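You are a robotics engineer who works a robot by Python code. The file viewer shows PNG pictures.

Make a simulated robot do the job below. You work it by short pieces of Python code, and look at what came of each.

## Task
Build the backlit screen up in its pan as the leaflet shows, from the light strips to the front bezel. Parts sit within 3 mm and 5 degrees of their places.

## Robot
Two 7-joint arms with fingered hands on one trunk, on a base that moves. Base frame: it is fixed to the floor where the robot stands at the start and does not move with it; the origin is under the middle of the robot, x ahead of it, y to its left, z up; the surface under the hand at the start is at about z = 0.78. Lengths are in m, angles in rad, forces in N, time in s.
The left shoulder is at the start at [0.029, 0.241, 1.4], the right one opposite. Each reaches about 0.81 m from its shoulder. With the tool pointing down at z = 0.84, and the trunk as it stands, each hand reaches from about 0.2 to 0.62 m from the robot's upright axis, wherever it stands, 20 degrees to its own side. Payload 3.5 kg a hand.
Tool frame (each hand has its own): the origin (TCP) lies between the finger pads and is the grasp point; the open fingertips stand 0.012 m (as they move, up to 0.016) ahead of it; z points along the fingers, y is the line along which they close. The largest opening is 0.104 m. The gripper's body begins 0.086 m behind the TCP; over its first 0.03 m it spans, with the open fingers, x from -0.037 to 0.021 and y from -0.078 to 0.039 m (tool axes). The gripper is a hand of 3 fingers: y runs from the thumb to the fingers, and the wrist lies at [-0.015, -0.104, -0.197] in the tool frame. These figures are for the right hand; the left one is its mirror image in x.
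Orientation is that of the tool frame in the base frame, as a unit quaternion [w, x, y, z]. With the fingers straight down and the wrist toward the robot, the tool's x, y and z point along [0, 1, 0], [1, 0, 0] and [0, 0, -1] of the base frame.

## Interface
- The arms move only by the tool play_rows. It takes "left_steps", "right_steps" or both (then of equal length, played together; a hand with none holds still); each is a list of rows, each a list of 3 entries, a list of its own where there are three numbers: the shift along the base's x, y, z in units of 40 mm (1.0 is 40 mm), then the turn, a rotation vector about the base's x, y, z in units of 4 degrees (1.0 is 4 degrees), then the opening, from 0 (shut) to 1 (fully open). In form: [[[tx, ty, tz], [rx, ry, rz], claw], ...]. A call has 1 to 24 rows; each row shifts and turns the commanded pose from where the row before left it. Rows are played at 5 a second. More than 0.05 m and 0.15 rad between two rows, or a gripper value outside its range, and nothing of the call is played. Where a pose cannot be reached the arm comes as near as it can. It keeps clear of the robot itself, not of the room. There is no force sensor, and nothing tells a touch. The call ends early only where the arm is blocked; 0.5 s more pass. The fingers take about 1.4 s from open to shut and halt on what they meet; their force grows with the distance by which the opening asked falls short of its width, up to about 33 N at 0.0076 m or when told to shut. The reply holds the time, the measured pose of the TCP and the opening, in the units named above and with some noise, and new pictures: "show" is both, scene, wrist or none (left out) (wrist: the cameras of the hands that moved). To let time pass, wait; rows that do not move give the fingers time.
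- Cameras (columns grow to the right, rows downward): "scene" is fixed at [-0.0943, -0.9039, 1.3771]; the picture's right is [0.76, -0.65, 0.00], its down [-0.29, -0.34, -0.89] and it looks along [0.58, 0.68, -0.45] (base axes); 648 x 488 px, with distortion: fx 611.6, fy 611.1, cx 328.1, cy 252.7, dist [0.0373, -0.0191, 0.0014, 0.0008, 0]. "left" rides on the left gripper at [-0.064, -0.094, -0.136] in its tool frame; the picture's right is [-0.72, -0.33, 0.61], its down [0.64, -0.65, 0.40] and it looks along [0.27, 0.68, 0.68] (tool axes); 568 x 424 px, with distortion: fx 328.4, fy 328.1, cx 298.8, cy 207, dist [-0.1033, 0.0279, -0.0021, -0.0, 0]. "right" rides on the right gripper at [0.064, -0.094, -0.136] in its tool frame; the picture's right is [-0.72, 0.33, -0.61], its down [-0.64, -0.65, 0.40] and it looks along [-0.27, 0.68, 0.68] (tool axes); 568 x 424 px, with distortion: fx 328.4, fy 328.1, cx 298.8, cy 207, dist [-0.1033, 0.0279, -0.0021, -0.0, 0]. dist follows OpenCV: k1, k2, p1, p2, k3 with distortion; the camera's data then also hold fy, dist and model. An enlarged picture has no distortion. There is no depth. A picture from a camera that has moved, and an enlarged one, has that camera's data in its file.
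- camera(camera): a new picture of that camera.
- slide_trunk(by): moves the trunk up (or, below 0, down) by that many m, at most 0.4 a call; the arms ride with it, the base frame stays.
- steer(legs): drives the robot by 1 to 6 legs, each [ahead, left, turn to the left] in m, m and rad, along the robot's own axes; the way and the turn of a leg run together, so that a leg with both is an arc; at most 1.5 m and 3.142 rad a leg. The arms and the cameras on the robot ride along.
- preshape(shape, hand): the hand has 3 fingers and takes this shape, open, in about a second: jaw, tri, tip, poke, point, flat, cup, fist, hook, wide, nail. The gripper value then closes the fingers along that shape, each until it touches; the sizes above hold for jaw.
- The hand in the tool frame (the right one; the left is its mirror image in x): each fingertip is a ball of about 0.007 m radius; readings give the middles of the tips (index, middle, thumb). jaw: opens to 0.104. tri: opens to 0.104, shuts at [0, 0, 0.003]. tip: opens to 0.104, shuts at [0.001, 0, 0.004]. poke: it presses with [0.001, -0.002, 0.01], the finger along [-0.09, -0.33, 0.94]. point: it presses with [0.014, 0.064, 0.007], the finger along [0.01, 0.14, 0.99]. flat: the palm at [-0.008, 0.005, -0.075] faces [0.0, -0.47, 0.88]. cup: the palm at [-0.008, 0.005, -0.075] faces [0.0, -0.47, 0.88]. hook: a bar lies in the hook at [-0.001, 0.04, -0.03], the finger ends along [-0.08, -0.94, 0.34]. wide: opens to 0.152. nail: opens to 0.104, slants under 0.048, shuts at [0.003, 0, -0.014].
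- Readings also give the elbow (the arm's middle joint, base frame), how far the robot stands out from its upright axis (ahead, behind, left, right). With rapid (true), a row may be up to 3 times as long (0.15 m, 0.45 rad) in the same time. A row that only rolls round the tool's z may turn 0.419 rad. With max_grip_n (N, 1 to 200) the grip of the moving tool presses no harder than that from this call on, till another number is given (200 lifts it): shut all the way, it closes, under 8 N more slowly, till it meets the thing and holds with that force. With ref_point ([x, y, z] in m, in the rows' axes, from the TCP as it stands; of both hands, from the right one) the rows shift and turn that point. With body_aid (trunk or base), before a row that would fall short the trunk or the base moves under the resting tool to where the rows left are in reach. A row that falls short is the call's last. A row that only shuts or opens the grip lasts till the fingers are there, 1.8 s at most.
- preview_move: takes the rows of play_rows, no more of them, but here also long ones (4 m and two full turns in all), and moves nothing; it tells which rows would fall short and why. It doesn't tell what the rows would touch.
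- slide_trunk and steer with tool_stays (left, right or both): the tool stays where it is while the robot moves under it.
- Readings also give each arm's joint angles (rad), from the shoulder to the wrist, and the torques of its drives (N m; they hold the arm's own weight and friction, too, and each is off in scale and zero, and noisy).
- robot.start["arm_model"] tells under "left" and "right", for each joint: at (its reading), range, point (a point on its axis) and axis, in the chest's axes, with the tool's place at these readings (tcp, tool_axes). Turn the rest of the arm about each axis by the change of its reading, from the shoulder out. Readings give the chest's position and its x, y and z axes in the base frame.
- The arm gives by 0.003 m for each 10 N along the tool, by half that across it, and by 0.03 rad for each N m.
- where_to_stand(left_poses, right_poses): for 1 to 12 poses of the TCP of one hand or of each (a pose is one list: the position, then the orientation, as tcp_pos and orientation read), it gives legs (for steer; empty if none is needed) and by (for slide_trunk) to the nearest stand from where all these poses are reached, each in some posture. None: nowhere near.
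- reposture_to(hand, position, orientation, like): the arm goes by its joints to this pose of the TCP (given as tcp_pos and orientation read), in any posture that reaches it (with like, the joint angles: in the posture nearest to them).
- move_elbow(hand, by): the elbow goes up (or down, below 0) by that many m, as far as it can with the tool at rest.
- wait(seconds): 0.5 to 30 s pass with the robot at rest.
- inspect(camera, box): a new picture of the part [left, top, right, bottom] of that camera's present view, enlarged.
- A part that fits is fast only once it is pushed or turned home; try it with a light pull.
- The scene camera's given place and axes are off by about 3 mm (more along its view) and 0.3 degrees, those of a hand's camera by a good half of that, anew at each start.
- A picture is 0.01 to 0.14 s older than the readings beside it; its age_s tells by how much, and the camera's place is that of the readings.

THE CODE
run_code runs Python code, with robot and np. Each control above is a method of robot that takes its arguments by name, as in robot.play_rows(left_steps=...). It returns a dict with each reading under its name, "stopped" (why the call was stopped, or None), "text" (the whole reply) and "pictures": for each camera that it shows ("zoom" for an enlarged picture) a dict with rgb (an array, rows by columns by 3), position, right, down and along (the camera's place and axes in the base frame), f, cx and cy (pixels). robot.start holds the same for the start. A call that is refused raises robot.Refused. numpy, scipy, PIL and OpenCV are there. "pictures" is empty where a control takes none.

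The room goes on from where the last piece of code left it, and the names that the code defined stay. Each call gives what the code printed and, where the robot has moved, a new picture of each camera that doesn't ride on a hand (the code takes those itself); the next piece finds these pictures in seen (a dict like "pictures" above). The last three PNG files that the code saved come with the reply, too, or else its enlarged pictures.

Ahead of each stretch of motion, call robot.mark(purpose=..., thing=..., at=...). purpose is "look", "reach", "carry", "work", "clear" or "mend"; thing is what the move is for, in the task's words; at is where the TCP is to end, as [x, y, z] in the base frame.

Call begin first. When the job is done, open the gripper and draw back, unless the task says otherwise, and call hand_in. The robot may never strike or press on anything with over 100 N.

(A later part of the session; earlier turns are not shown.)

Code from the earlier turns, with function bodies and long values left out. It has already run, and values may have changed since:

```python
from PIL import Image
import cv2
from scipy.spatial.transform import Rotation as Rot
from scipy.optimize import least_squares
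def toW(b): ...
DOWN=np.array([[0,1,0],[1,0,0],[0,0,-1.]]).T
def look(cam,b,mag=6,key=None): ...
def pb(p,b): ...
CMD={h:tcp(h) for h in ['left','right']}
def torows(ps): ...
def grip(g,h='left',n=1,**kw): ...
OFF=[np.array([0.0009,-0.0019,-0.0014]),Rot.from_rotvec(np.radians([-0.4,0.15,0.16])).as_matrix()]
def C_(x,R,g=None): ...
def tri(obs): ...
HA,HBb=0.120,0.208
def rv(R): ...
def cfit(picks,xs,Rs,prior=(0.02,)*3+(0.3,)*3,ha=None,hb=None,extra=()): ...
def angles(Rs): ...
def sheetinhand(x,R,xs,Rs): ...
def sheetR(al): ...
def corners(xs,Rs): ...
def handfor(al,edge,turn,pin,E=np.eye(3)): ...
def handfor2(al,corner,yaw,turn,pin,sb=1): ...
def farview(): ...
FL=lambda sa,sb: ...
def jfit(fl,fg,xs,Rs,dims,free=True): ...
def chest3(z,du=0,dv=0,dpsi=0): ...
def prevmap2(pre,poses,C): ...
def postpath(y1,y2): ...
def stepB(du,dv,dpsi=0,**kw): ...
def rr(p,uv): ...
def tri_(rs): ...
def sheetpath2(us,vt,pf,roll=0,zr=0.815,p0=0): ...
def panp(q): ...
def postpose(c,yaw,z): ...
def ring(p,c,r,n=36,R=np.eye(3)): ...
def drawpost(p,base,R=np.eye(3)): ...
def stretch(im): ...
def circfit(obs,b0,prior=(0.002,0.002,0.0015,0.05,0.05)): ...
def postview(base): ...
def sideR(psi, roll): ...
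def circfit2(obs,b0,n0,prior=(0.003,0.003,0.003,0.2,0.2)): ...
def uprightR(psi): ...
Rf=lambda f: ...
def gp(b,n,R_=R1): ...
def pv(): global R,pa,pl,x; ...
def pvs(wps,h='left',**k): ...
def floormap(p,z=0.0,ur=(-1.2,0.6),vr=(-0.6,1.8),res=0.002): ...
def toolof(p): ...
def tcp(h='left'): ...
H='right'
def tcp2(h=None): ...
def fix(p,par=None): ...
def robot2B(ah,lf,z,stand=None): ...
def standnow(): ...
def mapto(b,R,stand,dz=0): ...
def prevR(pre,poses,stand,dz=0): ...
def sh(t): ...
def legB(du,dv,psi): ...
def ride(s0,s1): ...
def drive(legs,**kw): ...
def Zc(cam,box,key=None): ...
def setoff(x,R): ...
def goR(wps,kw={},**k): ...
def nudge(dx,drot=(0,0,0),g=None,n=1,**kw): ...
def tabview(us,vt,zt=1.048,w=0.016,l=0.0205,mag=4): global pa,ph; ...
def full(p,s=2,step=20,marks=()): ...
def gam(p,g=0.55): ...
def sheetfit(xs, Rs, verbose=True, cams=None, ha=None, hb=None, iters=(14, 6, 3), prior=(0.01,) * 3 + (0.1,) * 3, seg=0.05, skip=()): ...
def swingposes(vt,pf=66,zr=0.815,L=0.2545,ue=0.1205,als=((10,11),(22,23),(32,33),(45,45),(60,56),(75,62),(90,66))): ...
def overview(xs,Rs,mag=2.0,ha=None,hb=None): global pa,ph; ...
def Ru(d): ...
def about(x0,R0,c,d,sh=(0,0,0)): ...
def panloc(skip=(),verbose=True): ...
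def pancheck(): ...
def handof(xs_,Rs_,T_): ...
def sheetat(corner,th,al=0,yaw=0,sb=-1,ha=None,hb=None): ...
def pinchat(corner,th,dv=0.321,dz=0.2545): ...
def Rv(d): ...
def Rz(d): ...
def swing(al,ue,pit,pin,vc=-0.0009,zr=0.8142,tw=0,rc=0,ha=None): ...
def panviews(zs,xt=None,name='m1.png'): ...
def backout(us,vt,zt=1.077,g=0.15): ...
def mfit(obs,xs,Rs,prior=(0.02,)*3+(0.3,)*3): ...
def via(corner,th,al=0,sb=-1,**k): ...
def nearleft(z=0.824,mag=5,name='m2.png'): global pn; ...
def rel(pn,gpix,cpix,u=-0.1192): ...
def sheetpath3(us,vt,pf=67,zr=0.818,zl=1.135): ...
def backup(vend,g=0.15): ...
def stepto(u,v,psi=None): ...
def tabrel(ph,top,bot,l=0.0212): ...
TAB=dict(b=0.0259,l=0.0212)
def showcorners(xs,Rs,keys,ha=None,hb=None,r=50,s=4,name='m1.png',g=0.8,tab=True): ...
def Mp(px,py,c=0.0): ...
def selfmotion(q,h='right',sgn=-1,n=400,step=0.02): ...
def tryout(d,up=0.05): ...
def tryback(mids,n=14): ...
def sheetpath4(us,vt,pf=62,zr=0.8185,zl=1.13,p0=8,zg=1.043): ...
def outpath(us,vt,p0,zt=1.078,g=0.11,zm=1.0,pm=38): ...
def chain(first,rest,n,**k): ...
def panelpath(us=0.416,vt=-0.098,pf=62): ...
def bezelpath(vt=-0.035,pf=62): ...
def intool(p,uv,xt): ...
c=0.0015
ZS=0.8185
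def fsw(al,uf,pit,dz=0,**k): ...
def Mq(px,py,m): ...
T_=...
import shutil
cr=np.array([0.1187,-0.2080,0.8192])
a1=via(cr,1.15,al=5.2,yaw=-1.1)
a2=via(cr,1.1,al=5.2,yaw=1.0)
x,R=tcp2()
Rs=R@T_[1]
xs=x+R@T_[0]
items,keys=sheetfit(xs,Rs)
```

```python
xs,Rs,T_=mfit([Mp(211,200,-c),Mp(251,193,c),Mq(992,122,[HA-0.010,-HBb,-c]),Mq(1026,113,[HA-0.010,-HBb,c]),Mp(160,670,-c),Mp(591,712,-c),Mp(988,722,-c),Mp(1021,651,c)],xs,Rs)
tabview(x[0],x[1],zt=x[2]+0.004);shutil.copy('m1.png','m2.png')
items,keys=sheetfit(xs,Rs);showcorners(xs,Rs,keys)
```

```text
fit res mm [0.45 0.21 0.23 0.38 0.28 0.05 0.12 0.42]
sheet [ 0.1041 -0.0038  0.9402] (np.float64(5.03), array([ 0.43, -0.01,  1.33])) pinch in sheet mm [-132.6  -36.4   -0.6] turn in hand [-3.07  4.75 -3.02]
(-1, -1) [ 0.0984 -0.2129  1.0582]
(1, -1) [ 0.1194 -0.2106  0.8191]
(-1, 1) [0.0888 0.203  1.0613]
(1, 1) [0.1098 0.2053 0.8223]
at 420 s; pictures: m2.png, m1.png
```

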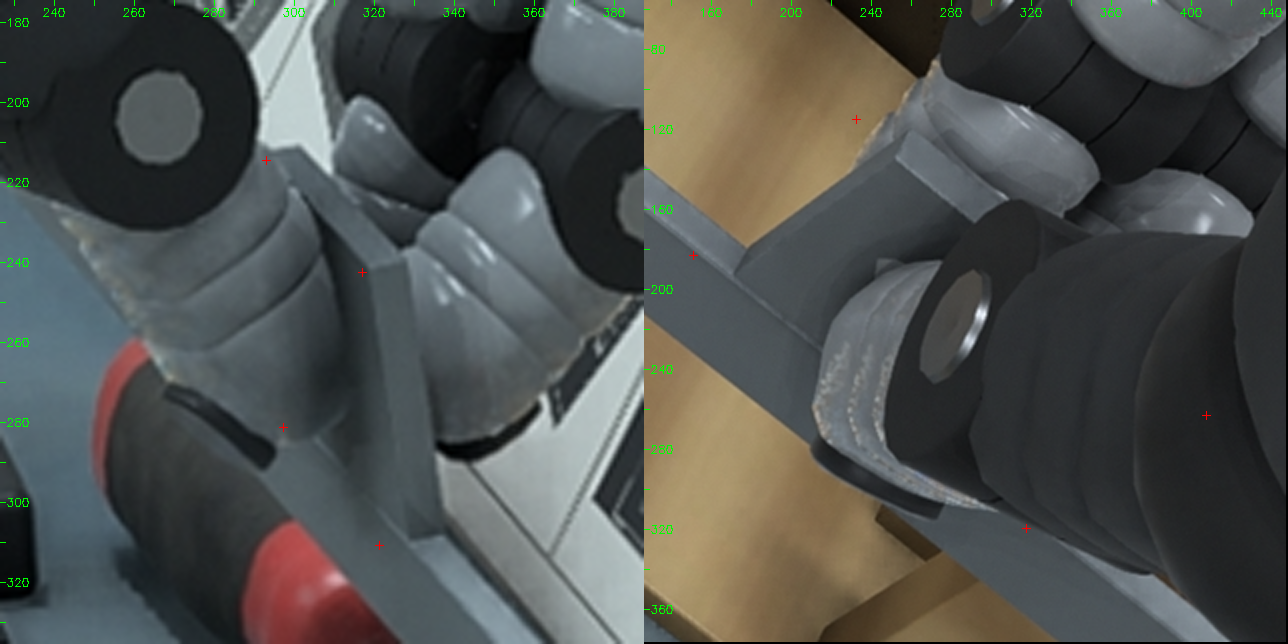

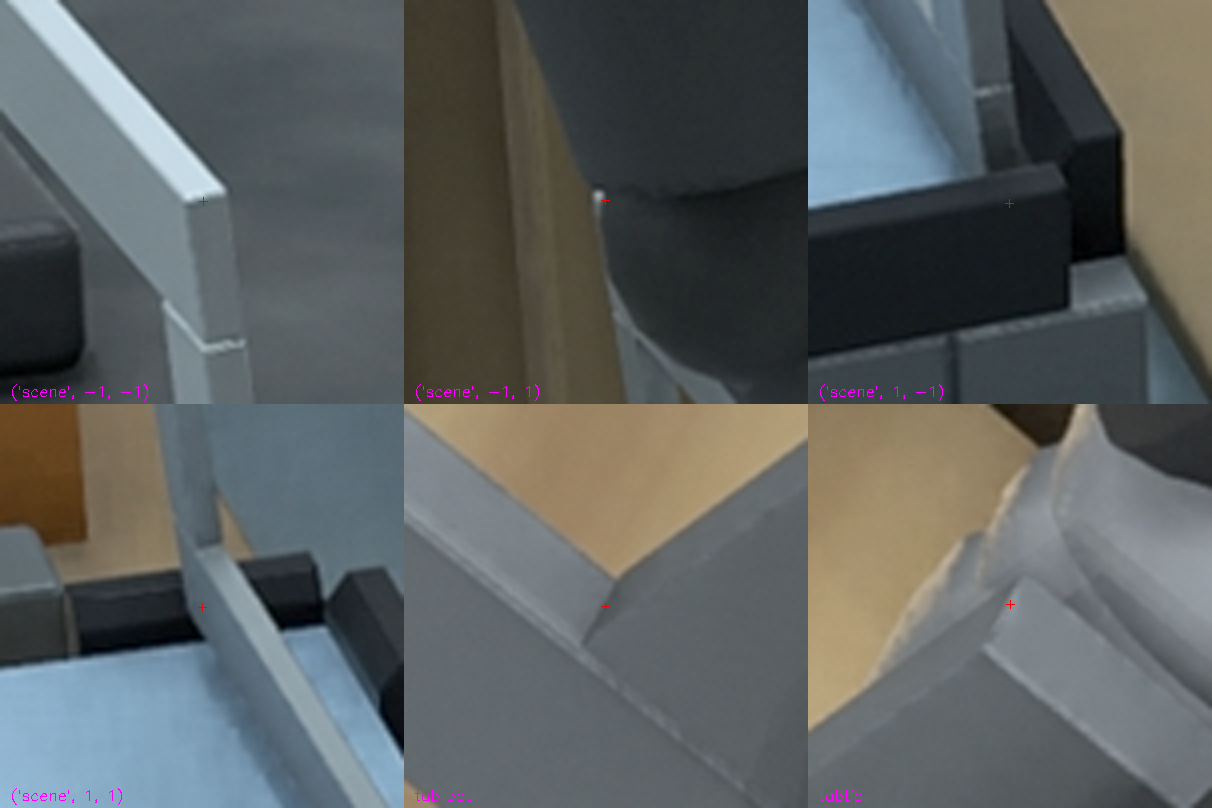

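```python
x,R=tcp2();setoff(x,R)
robot.mark(purpose='carry',thing='frame',at=list(toW([-0.134,-0.038,0.82])))
a1=via([0.1175,-0.2094,ZS-0.0003],0,al=5.5,yaw=0.5)
Rh=OFF[1]@a1[1];print(a1[0]-CMD[H][0],rv(Rh@DOWN.T))
r=goR([a1],n=3)
x,R=tcp2();Rs=R@T_[1];xs=x+R@T_[0]
items,keys=sheetfit(xs,Rs);showcorners(xs,Rs,keys);corners(xs,Rs)
```

```text
[-0.0016  0.0035 -0.0024] [  2.97 -10.24   3.67]
right rows 3 t 420.6 at [ 0.0903 -0.0389  1.0743] err mm [-2.84  1.2   3.84] deg [-0.11 -0.61  0.11] w 0.0001 q [-0.44  0.58  1.61  2.13  1.25 -1.7  -0.17]
(-1, -1) [ 0.0942 -0.2105  1.0578]
(1, -1) [ 0.117  -0.2095  0.8189]
(-1, 1) [0.0902 0.2054 1.0592]
(1, 1) [0.113  0.2065 0.8203]
at 421 s; pictures: scene, m1.png
```

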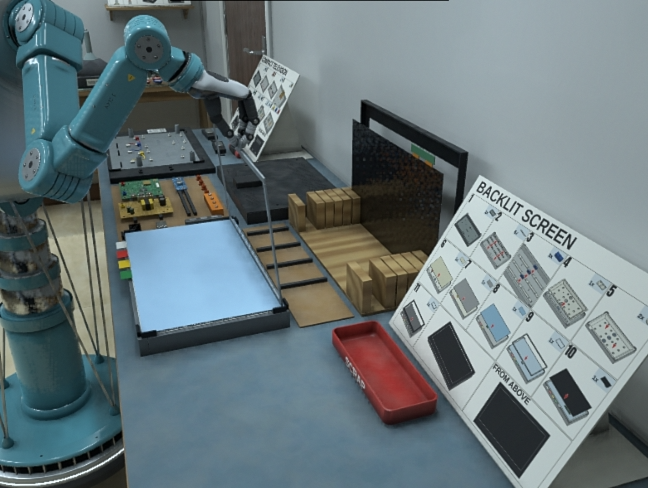

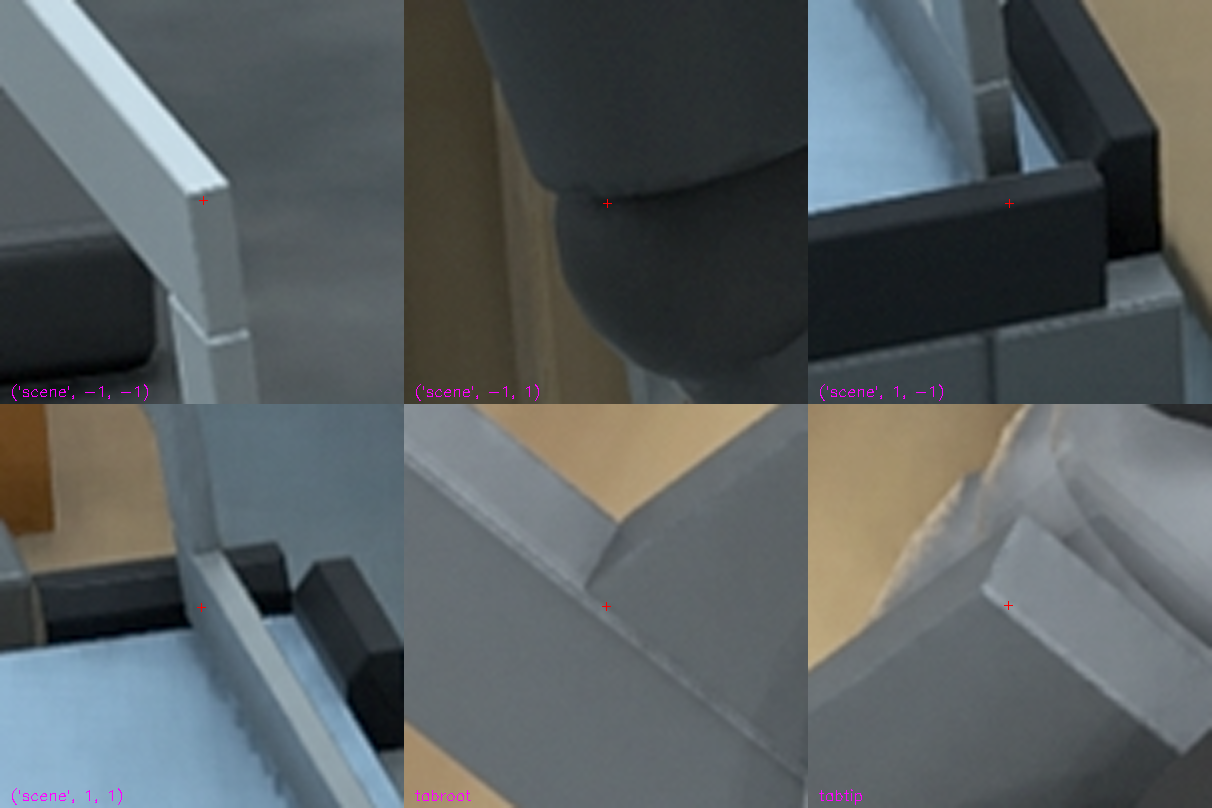

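```python
x,R=tcp2();setoff(x,R)
def hpar(R,al):
    n=sheetR(al)[:,2]
    f=lambda z:Rot.from_matrix((Rot.from_rotvec(n*np.radians(z[2])).as_matrix()@Rv(-z[0])@Rz(z[1])@DOWN)@R.T).as_rotvec()
    return least_squares(f,[al+5,0,0]).x
print(hpar(R,5.5))
pin=[-0.1322,-0.0368,0]
tw0=3.2;rc0=2.6
print('start',fsw(5.5,0.1137,10.3,tw=tw0,rc=rc0)[0]-CMD[H][0])
w=[fsw(14,0.1145,18,dz=-0.0004,tw=tw0,rc=rc0),fsw(24,0.1158,27,dz=-0.0004,tw=tw0,rc=rc0),fsw(35,0.117,36,dz=-0.0004,tw=tw0,rc=rc0),fsw(45,0.118,43,dz=-0.0004,tw=tw0,rc=rc0),fsw(55,0.1188,49,dz=-0.0004,tw=tw0,rc=rc0)]
print(pvs(w+[fsw(72,0.12,55,tw=tw0,rc=rc0),fsw(90,0.1203,59,tw=tw0,rc=rc0)],h=H,v=0.02,w=0.07))
r=goR(w,v=0.018,w=0.07,rnd=0.01,ease=3)
x,R=tcp2();Rs=sheetR(55);xs=x+R@[0,0,0.0035]-Rs@pin
items,keys=sheetfit(xs,Rs);showcorners(xs,Rs,keys);corners(xs,Rs)
```

```text
[10.0995  3.6788  3.4936]
start [ 0.0003  0.0014 -0.0011]
(21, 'every row is in reach')
right rows 15 t 424.0 at [-0.0908 -0.0359  0.9649] err mm [-4.27  2.76  2.44] deg [-0.24 -0.69 -0.03] w 0.0001 q [-0.   -0.04  2.35  1.9   1.74 -1.9  -1.22]
(-1, -1) [-0.0781 -0.2071  0.9556]
(1, -1) [ 0.1185 -0.2071  0.8179]
(-1, 1) [-0.0781  0.2089  0.9556]
(1, 1) [0.1185 0.2089 0.8179]
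at 424 s; pictures: scene, m1.png
```

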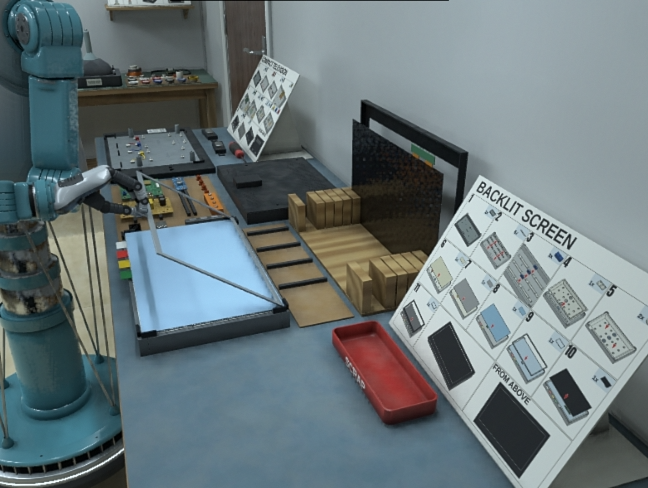

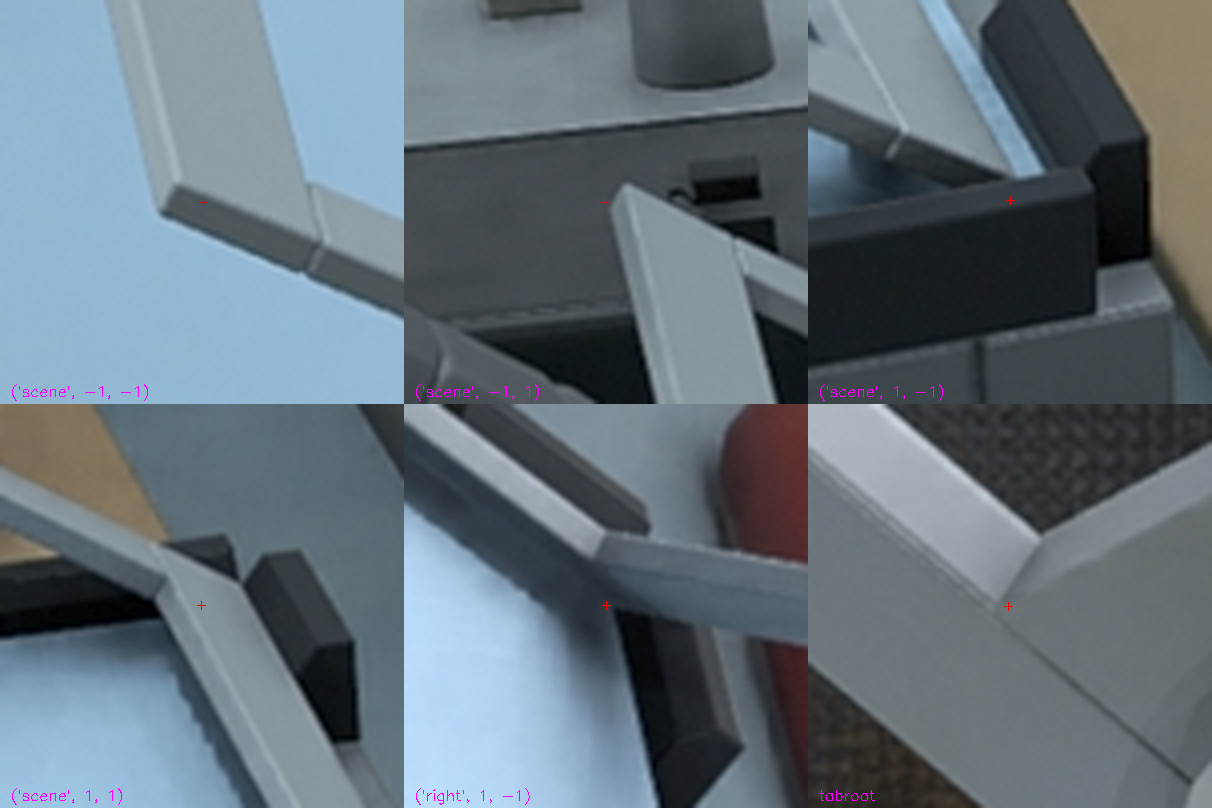

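```python
xs,Rs,T_=mfit([Mp(178,184,c),Mp(162,213,-c),Mp(626,183,c),Mp(612,206,-c),Mq(905,132,[HA-0.010,-HBb,c]),Mq(890,158,[HA-0.010,-HBb,-c]),Mp(237,583,c),Mq(152,543,[HA-0.010,HBb,c]),Mp(998,604,-c)],xs,Rs)
print(hpar(R,55))
```

```text
fit res mm [0.67 0.12 0.47 0.51 0.4  0.66 0.11 0.54 0.81]
sheet [ 0.0205 -0.      0.888 ] (np.float64(55.34), array([-0.07, -0.  , -0.45])) pinch in sheet mm [-131.4  -36.8   -0.2] turn in hand [-2.98 -6.18 -3.57]
(-1, -1) [-0.0799 -0.2071  0.9565]
(1, -1) [ 0.1175 -0.2089  0.82  ]
(-1, 1) [-0.0766  0.2088  0.956 ]
(1, 1) [0.1208 0.2071 0.8195]
[49.0759  3.2325  2.4051]
at 424 s; pictures: none, as the robot has not moved
```

```python
x,R=tcp2();setoff(x,R)
pin=[-0.1316,-0.0368,0];rc0=3.3
w=[fsw(65,0.1192,53,dz=-0.0003,tw=tw0,rc=3.0),fsw(75,0.1198,56,tw=tw0,rc=rc0),fsw(82,0.1201,57.5,tw=tw0,rc=rc0),fsw(87,0.1203,58,tw=tw0,rc=rc0)]
r=goR(w,v=0.016,w=0.07,rnd=0.01,ease=3)
x,R=tcp2();Rs=sheetR(87);xs=x+R@[0,0,0.0035]-Rs@pin
panviews(0.820,x,name='m2.png')
items,keys=sheetfit(xs,Rs);showcorners(xs,Rs,keys);corners(xs,Rs)
```

```text
right rows 12 t 427.0 at [-0.1334 -0.0384  0.8351] err mm [-3.75  2.04  2.51] deg [-0.08 -1.6  -0.2 ] w 0.0001 q [-0.1  -0.01  2.37  1.17  1.71 -2.03 -1.85]
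(-1, -1) [-0.1191 -0.2095  0.8331]
(1, -1) [ 0.1206 -0.2095  0.8205]
(-1, 1) [-0.1191  0.2065  0.8331]
(1, 1) [0.1206 0.2065 0.8205]
at 427 s; pictures: scene, m2.png, m1.png
```

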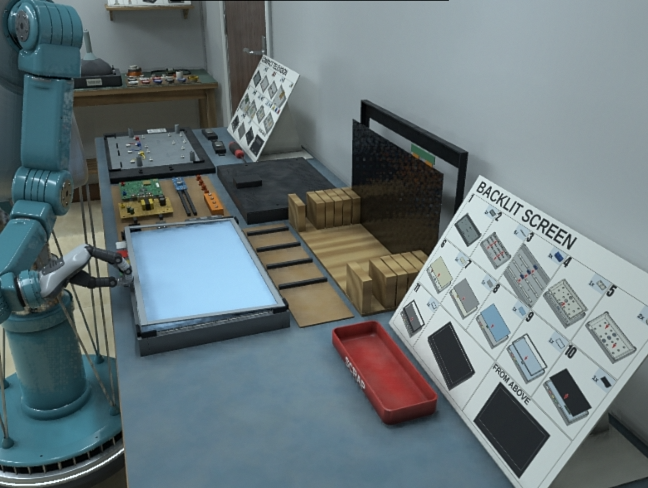

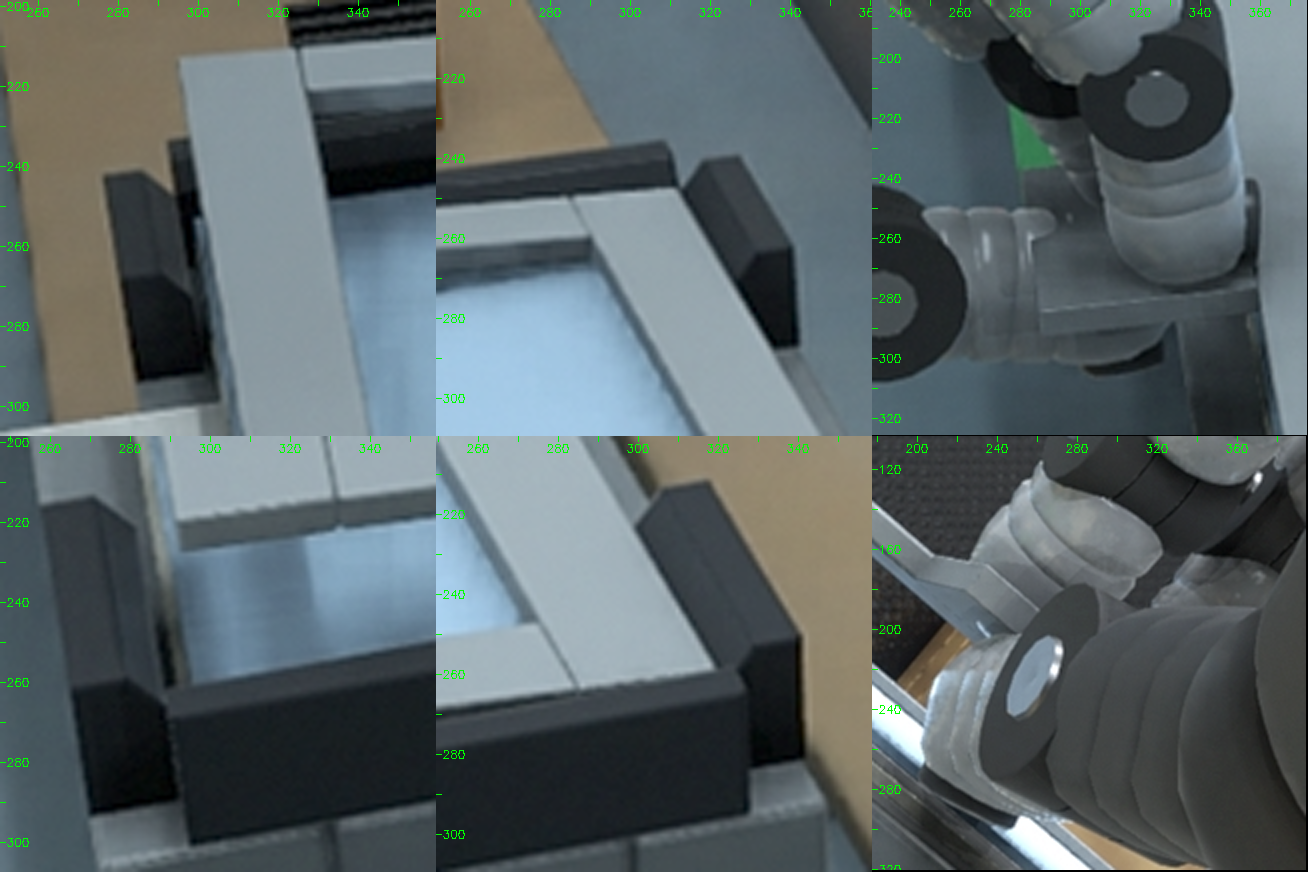

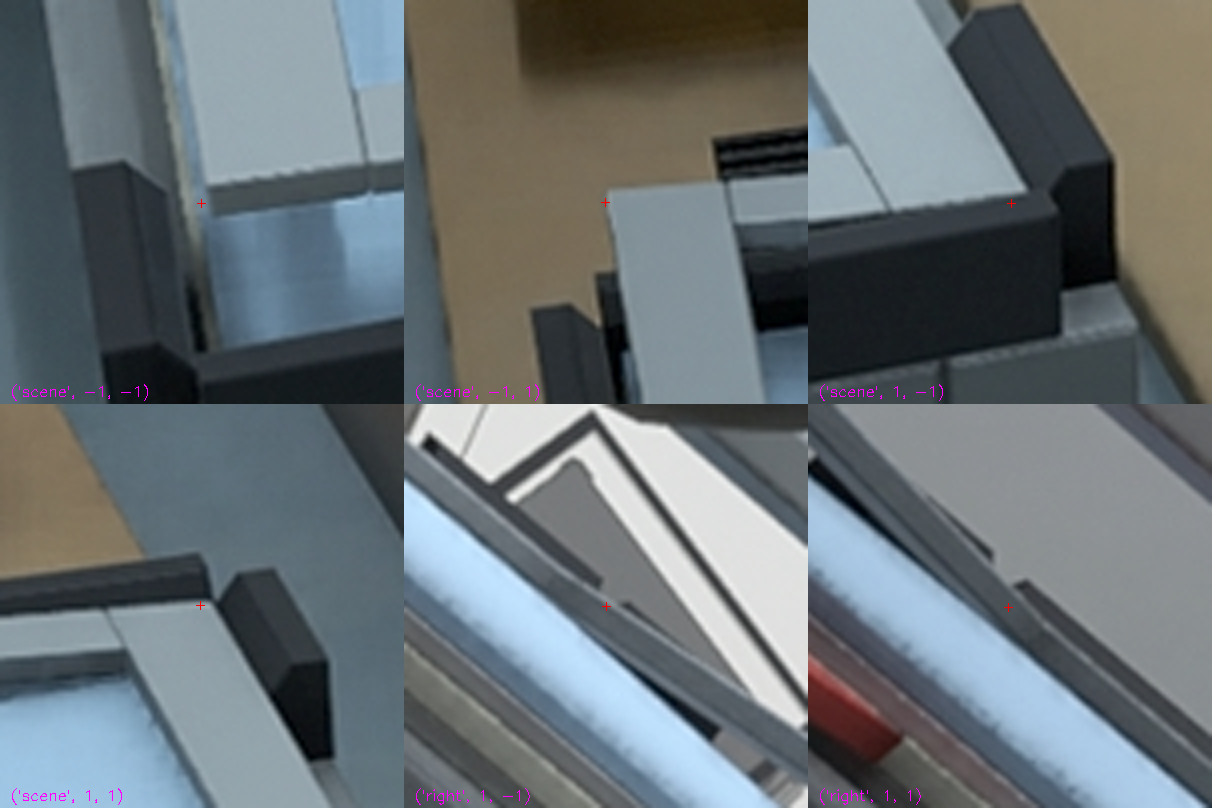

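```python
obs=[Mp(206,188,c),Mp(211,216,-c),Mp(608,191,c),Mp(1029,192,c),Mp(216,601,c)]
xs2,Rs2,T2=mfit(obs,xs,Rs,prior=(0.003,0.003,0.001,0.05,0.05,0.05))
ph=look(H,np.array([-0.125,0.0,0.825]),mag=3,key='h')
mk=[[-0.1196,0.0259,0.8180],[-0.1408,0.0259,0.8180],[-0.1196,-0.0061,0.8180],[-0.1408,-0.0061,0.8180],xs2+Rs2@[-HA,TAB['b'],-c],xs2+Rs2@[-HA-0.0212,TAB['b'],-c]]
Image.fromarray(full(gam(ph,0.8),marks=[pb(ph,np.array(m)) for m in mk])).save('m1.png')
nearleft()
```

```text
fit res mm [0.33 0.36 0.26 0.03 0.25]
sheet [ 0.0012 -0.0049  0.828 ] (np.float64(86.83), array([-0.15,  0.  , -0.02])) pinch in sheet mm [-131.9  -33.6   -1.7] turn in hand [ -3.96 -27.81  -3.65]
(-1, -1) [-0.1187 -0.2128  0.8352]
(1, -1) [ 0.1209 -0.2129  0.8219]
(-1, 1) [-0.1186  0.2032  0.8341]
(1, 1) [0.121  0.2031 0.8208]
at 427 s; pictures: m1.png, m2.png
```

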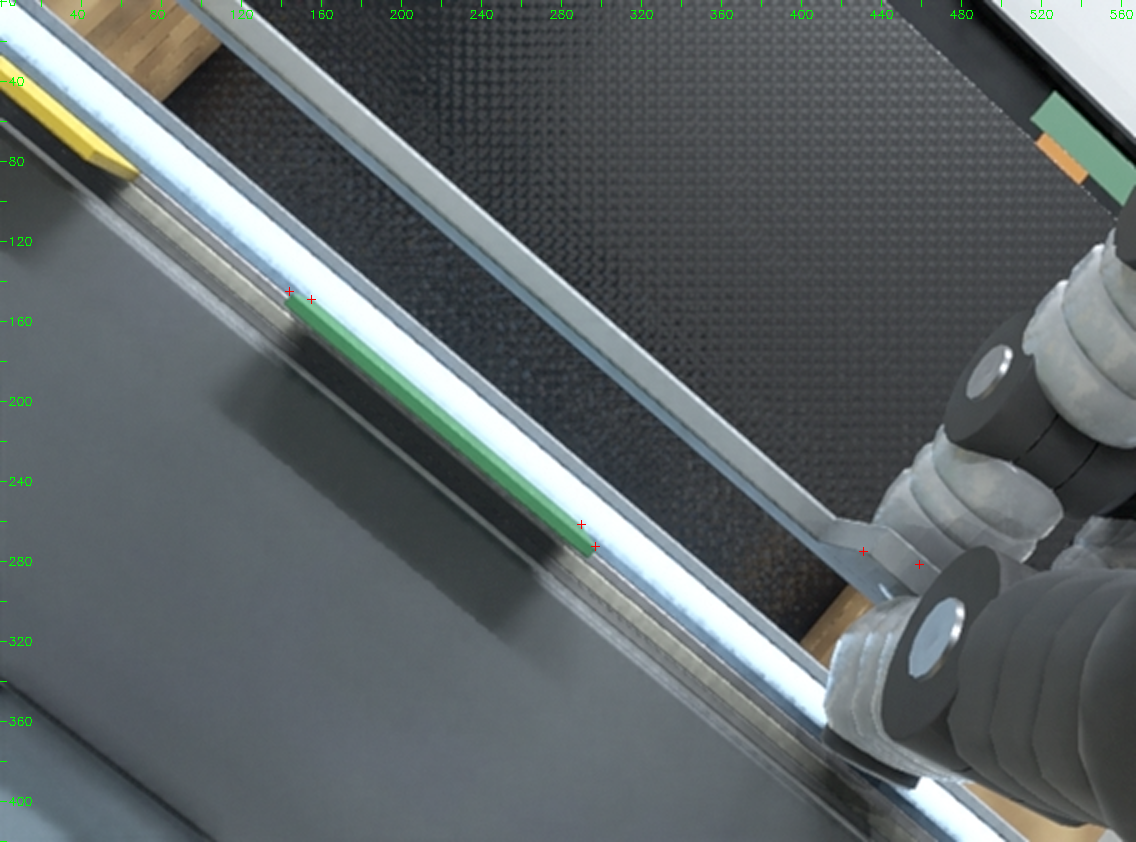

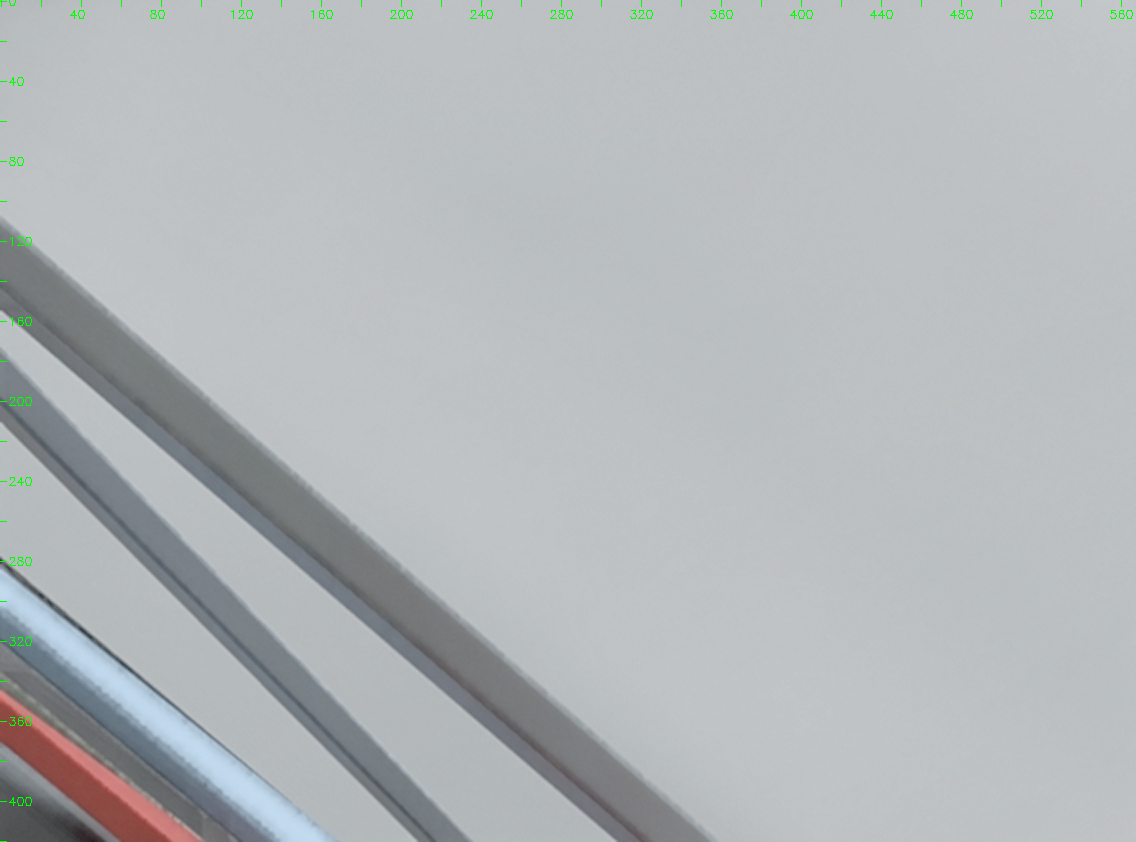

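```python
o=(ph,np.array([409,271.]),[-HA,TAB['b'],-c])
xs,Rs,T_=mfit(obs+[o],xs,Rs)
x,R=tcp2();setoff(x,R)
zn=(xs+Rs@[-0.1316,-0.0368,0])[2];print('pinch z',zn)
r=goR([C_(x+[0.0,0.0003,-(zn-0.8197)],R)],v=0.005,ease=2)
x,R=tcp2();print(x)
panviews(0.820,x,name='m1.png')
```

```text
fit res mm [0.44 0.4  0.68 0.66 0.5  0.24]
sheet [ 0.0015 -0.0012  0.8261] (np.float64(86.87), array([-0.06,  0.  , -0.04])) pinch in sheet mm [-132.4  -37.2    0.4] turn in hand [ -3.95 -27.85  -3.75]
(-1, -1) [-0.1184 -0.2091  0.8329]
(1, -1) [ 0.1212 -0.2093  0.8198]
(-1, 1) [-0.1182  0.2069  0.8324]
(1, 1) [0.1215 0.2067 0.8193]
pinch z 0.8333144432543867
right rows 5 t 428.2 at [-0.1331 -0.0388  0.822 ] err mm [-3.44  1.34  3.02] deg [-0.19 -1.8  -0.2 ] w 0.0001 q [-0.15 -0.02  2.29  1.09  1.75 -1.99 -1.92]
[-0.1339 -0.0392  0.8229]
at 428 s; pictures: scene, m1.png
```

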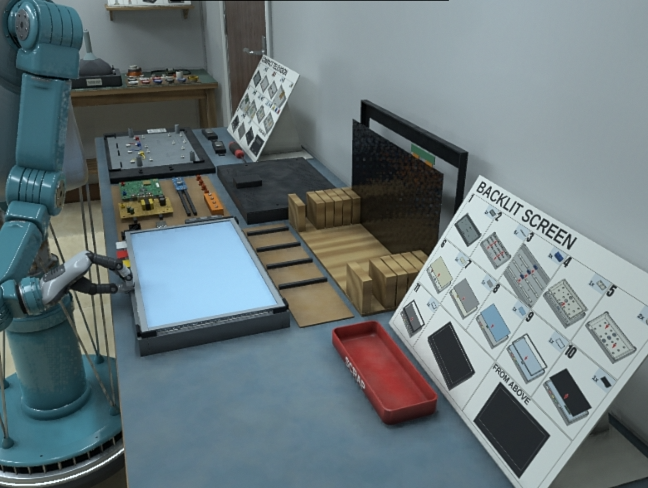

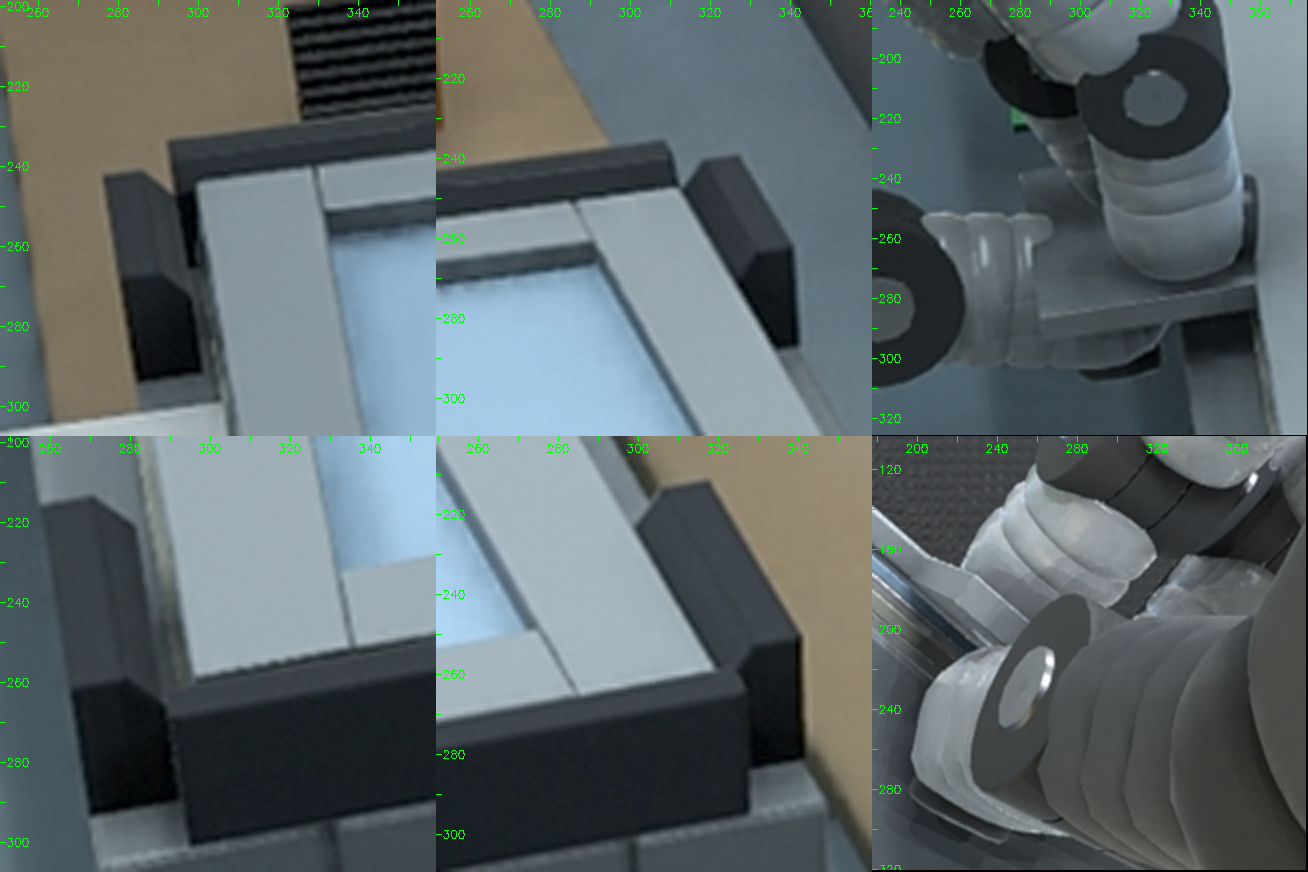

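```python
x,R=tcp2();setoff(x,R)
x0,R0=CMD[H]
PP=np.array([0,-0.096-0.2077,0.2525])
def ppose(C,th,r0,p,tw=0):
    Rh=Ru(r0-th)@Rv(-p)@Rz(tw)@DOWN
    return np.array(C)+Ru(-th)@PP-Rh@[0,0,0.0035],Rh
def ppath(r0,th,pf=58,pc=8,slip=0):
    C=np.array([0.4157,0.2077,0.787]);Cp=np.array([0.117,0.2065,0.8215])
    ps=[(x0+[-0.028,0,0.05],Rv(-56)@DOWN),([-0.03,-0.07,1.0],Rv(-38)@DOWN),([0.17,-0.096,1.085],Ru(r0)@Rv(-30)@DOWN)]
    ps+=[ppose(C,0,r0,37),ppose(C,8,r0,pc),ppose(C,th,r0+slip,pc),ppose(C+[0,0,0.085],th,r0+slip,pc),ppose([0.23,0.2077,0.872],th,r0+slip,pc),ppose(Cp+[0,0,0.01],th,r0+slip,pc),ppose(Cp,th/2,r0+slip,pc),ppose(Cp,0,r0+slip,pc)]
    for al,p_ in((14,20),(35,37),(55,49),(75,pf-2),(90,pf)):
        ps.append(swing(al,0.12,p_,[-0.1325,-0.096,0],zr=0.822,rc=r0+slip))
    ps.append((ps[-1][0]+[-0.026,0,0],ps[-1][1]))
    return ps
print(standnow())
def pv(ps):
    q=[(CMD[H][0],CMD[H][1],0.2)]+[C_(b,R_,0.2) for b,R_ in ps]
    return robot.preview_move(right_steps=torows(q))['text']
for r0 in(0,8,15):
    for th in(20,28):
        print(r0,th,pv(ppath(r0,th)).split('\n')[0][:260])
```

```text
[-0.3536  0.4148 27.8463]
0 20 every row is in reach
0 28 every row is in reach
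8 20 every row is in reach
8 28 every row is in reach
15 20 right hand would fall short: row 17 (row 17: joint 6 at its end (1 is at the shoulder); short by 0.006 m and 0.0 rad; the last pose is in reach with the trunk moved by -0.15 m; with body_aid the robot looks for a place from which the rows are in reach)
15 28 right hand would fall short: row 17 (row 17: joint 6 at its end (1 is at the shoulder); short by 0.007 m and 0.0 rad; the last pose is in reach with the trunk moved by -0.15 m; with body_aid the robot looks for a place from which the rows are in reach)
at 428 s; pictures: scene
```

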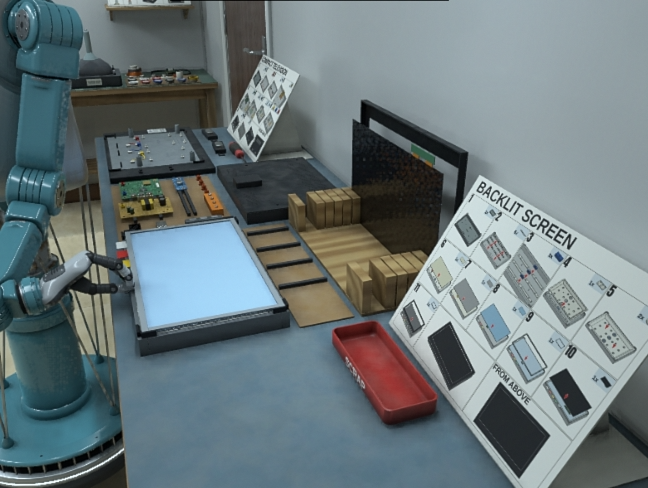

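```python
robot.mark(purpose='clear',thing='frame',at=list(toW(x+[-0.028,0,0])))
r=grip(0.12,h=H)
x0,R0=CMD[H]
r=goR([(x0+[-0.028,0,0.0],R0,0.12)],v=0.012,ease=1.5)
panviews(0.820,None,name='m1.png')
```

```text
right rows 1 t 429.7 at [-0.1335 -0.0386  0.8219] err mm [-3.89  1.56  2.83] deg [-0.11 -0.48 -0.26] w 0.0134 q [-0.14 -0.03  2.28  1.11  1.74 -1.98 -1.92]
right rows 4 t 430.9 at [-0.1618 -0.0383  0.8215] err mm [-4.16  1.91  2.52] deg [-0.1  -0.47 -0.28] w 0.0131 q [-0.21 -0.03  2.3   1.04  1.76 -2.02 -1.94]
at 431 s; pictures: scene, m1.png
```

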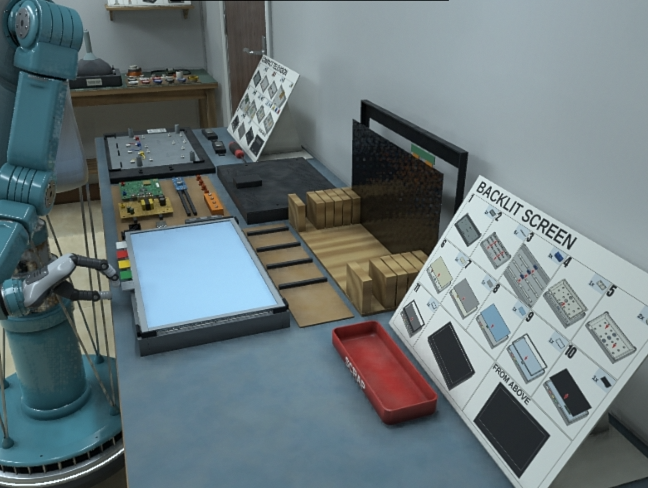

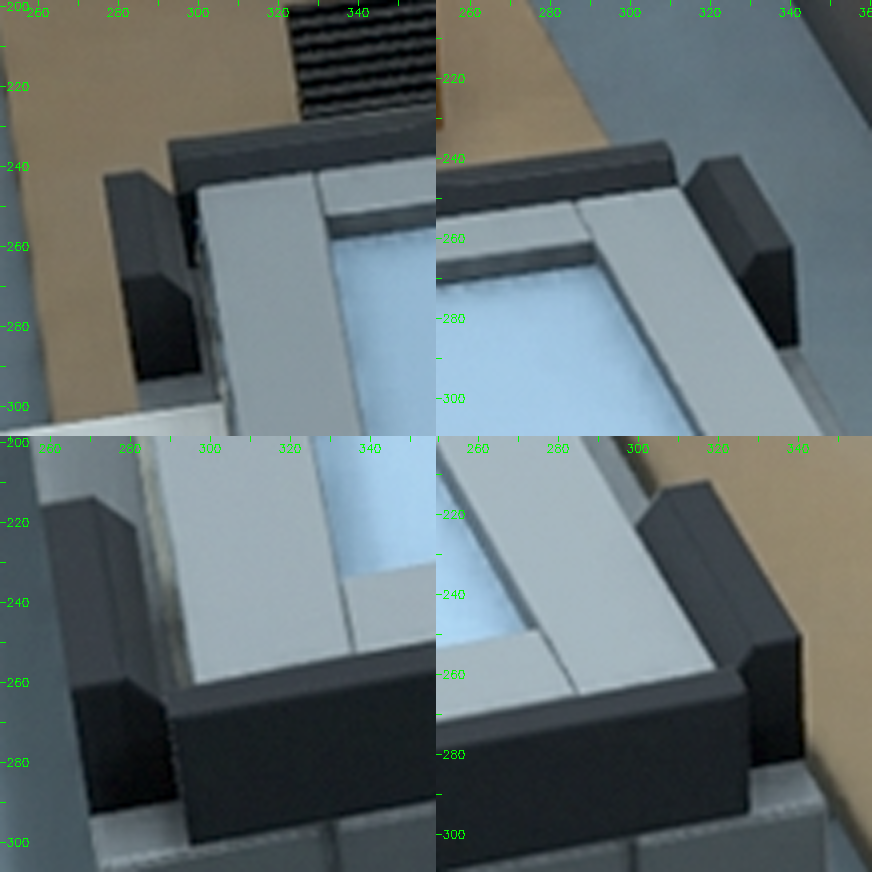

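```python
p=Zc('scene',[495,305,625,403]);Image.fromarray(cv2.resize(p['rgb'],None,fx=2,fy=2,interpolation=cv2.INTER_CUBIC)).save('m1.png')
p=Zc('scene',[385,285,565,420]);Image.fromarray(cv2.resize(p['rgb'],None,fx=2,fy=2,interpolation=cv2.INTER_CUBIC)).save('m2.png')
p=look('scene',np.array([0.415,-0.12,1.04]));Image.fromarray(full(gam(p,0.8))).save('m3.png')
```

```text
at 431 s; pictures: m1.png, m2.png, m3.png
```

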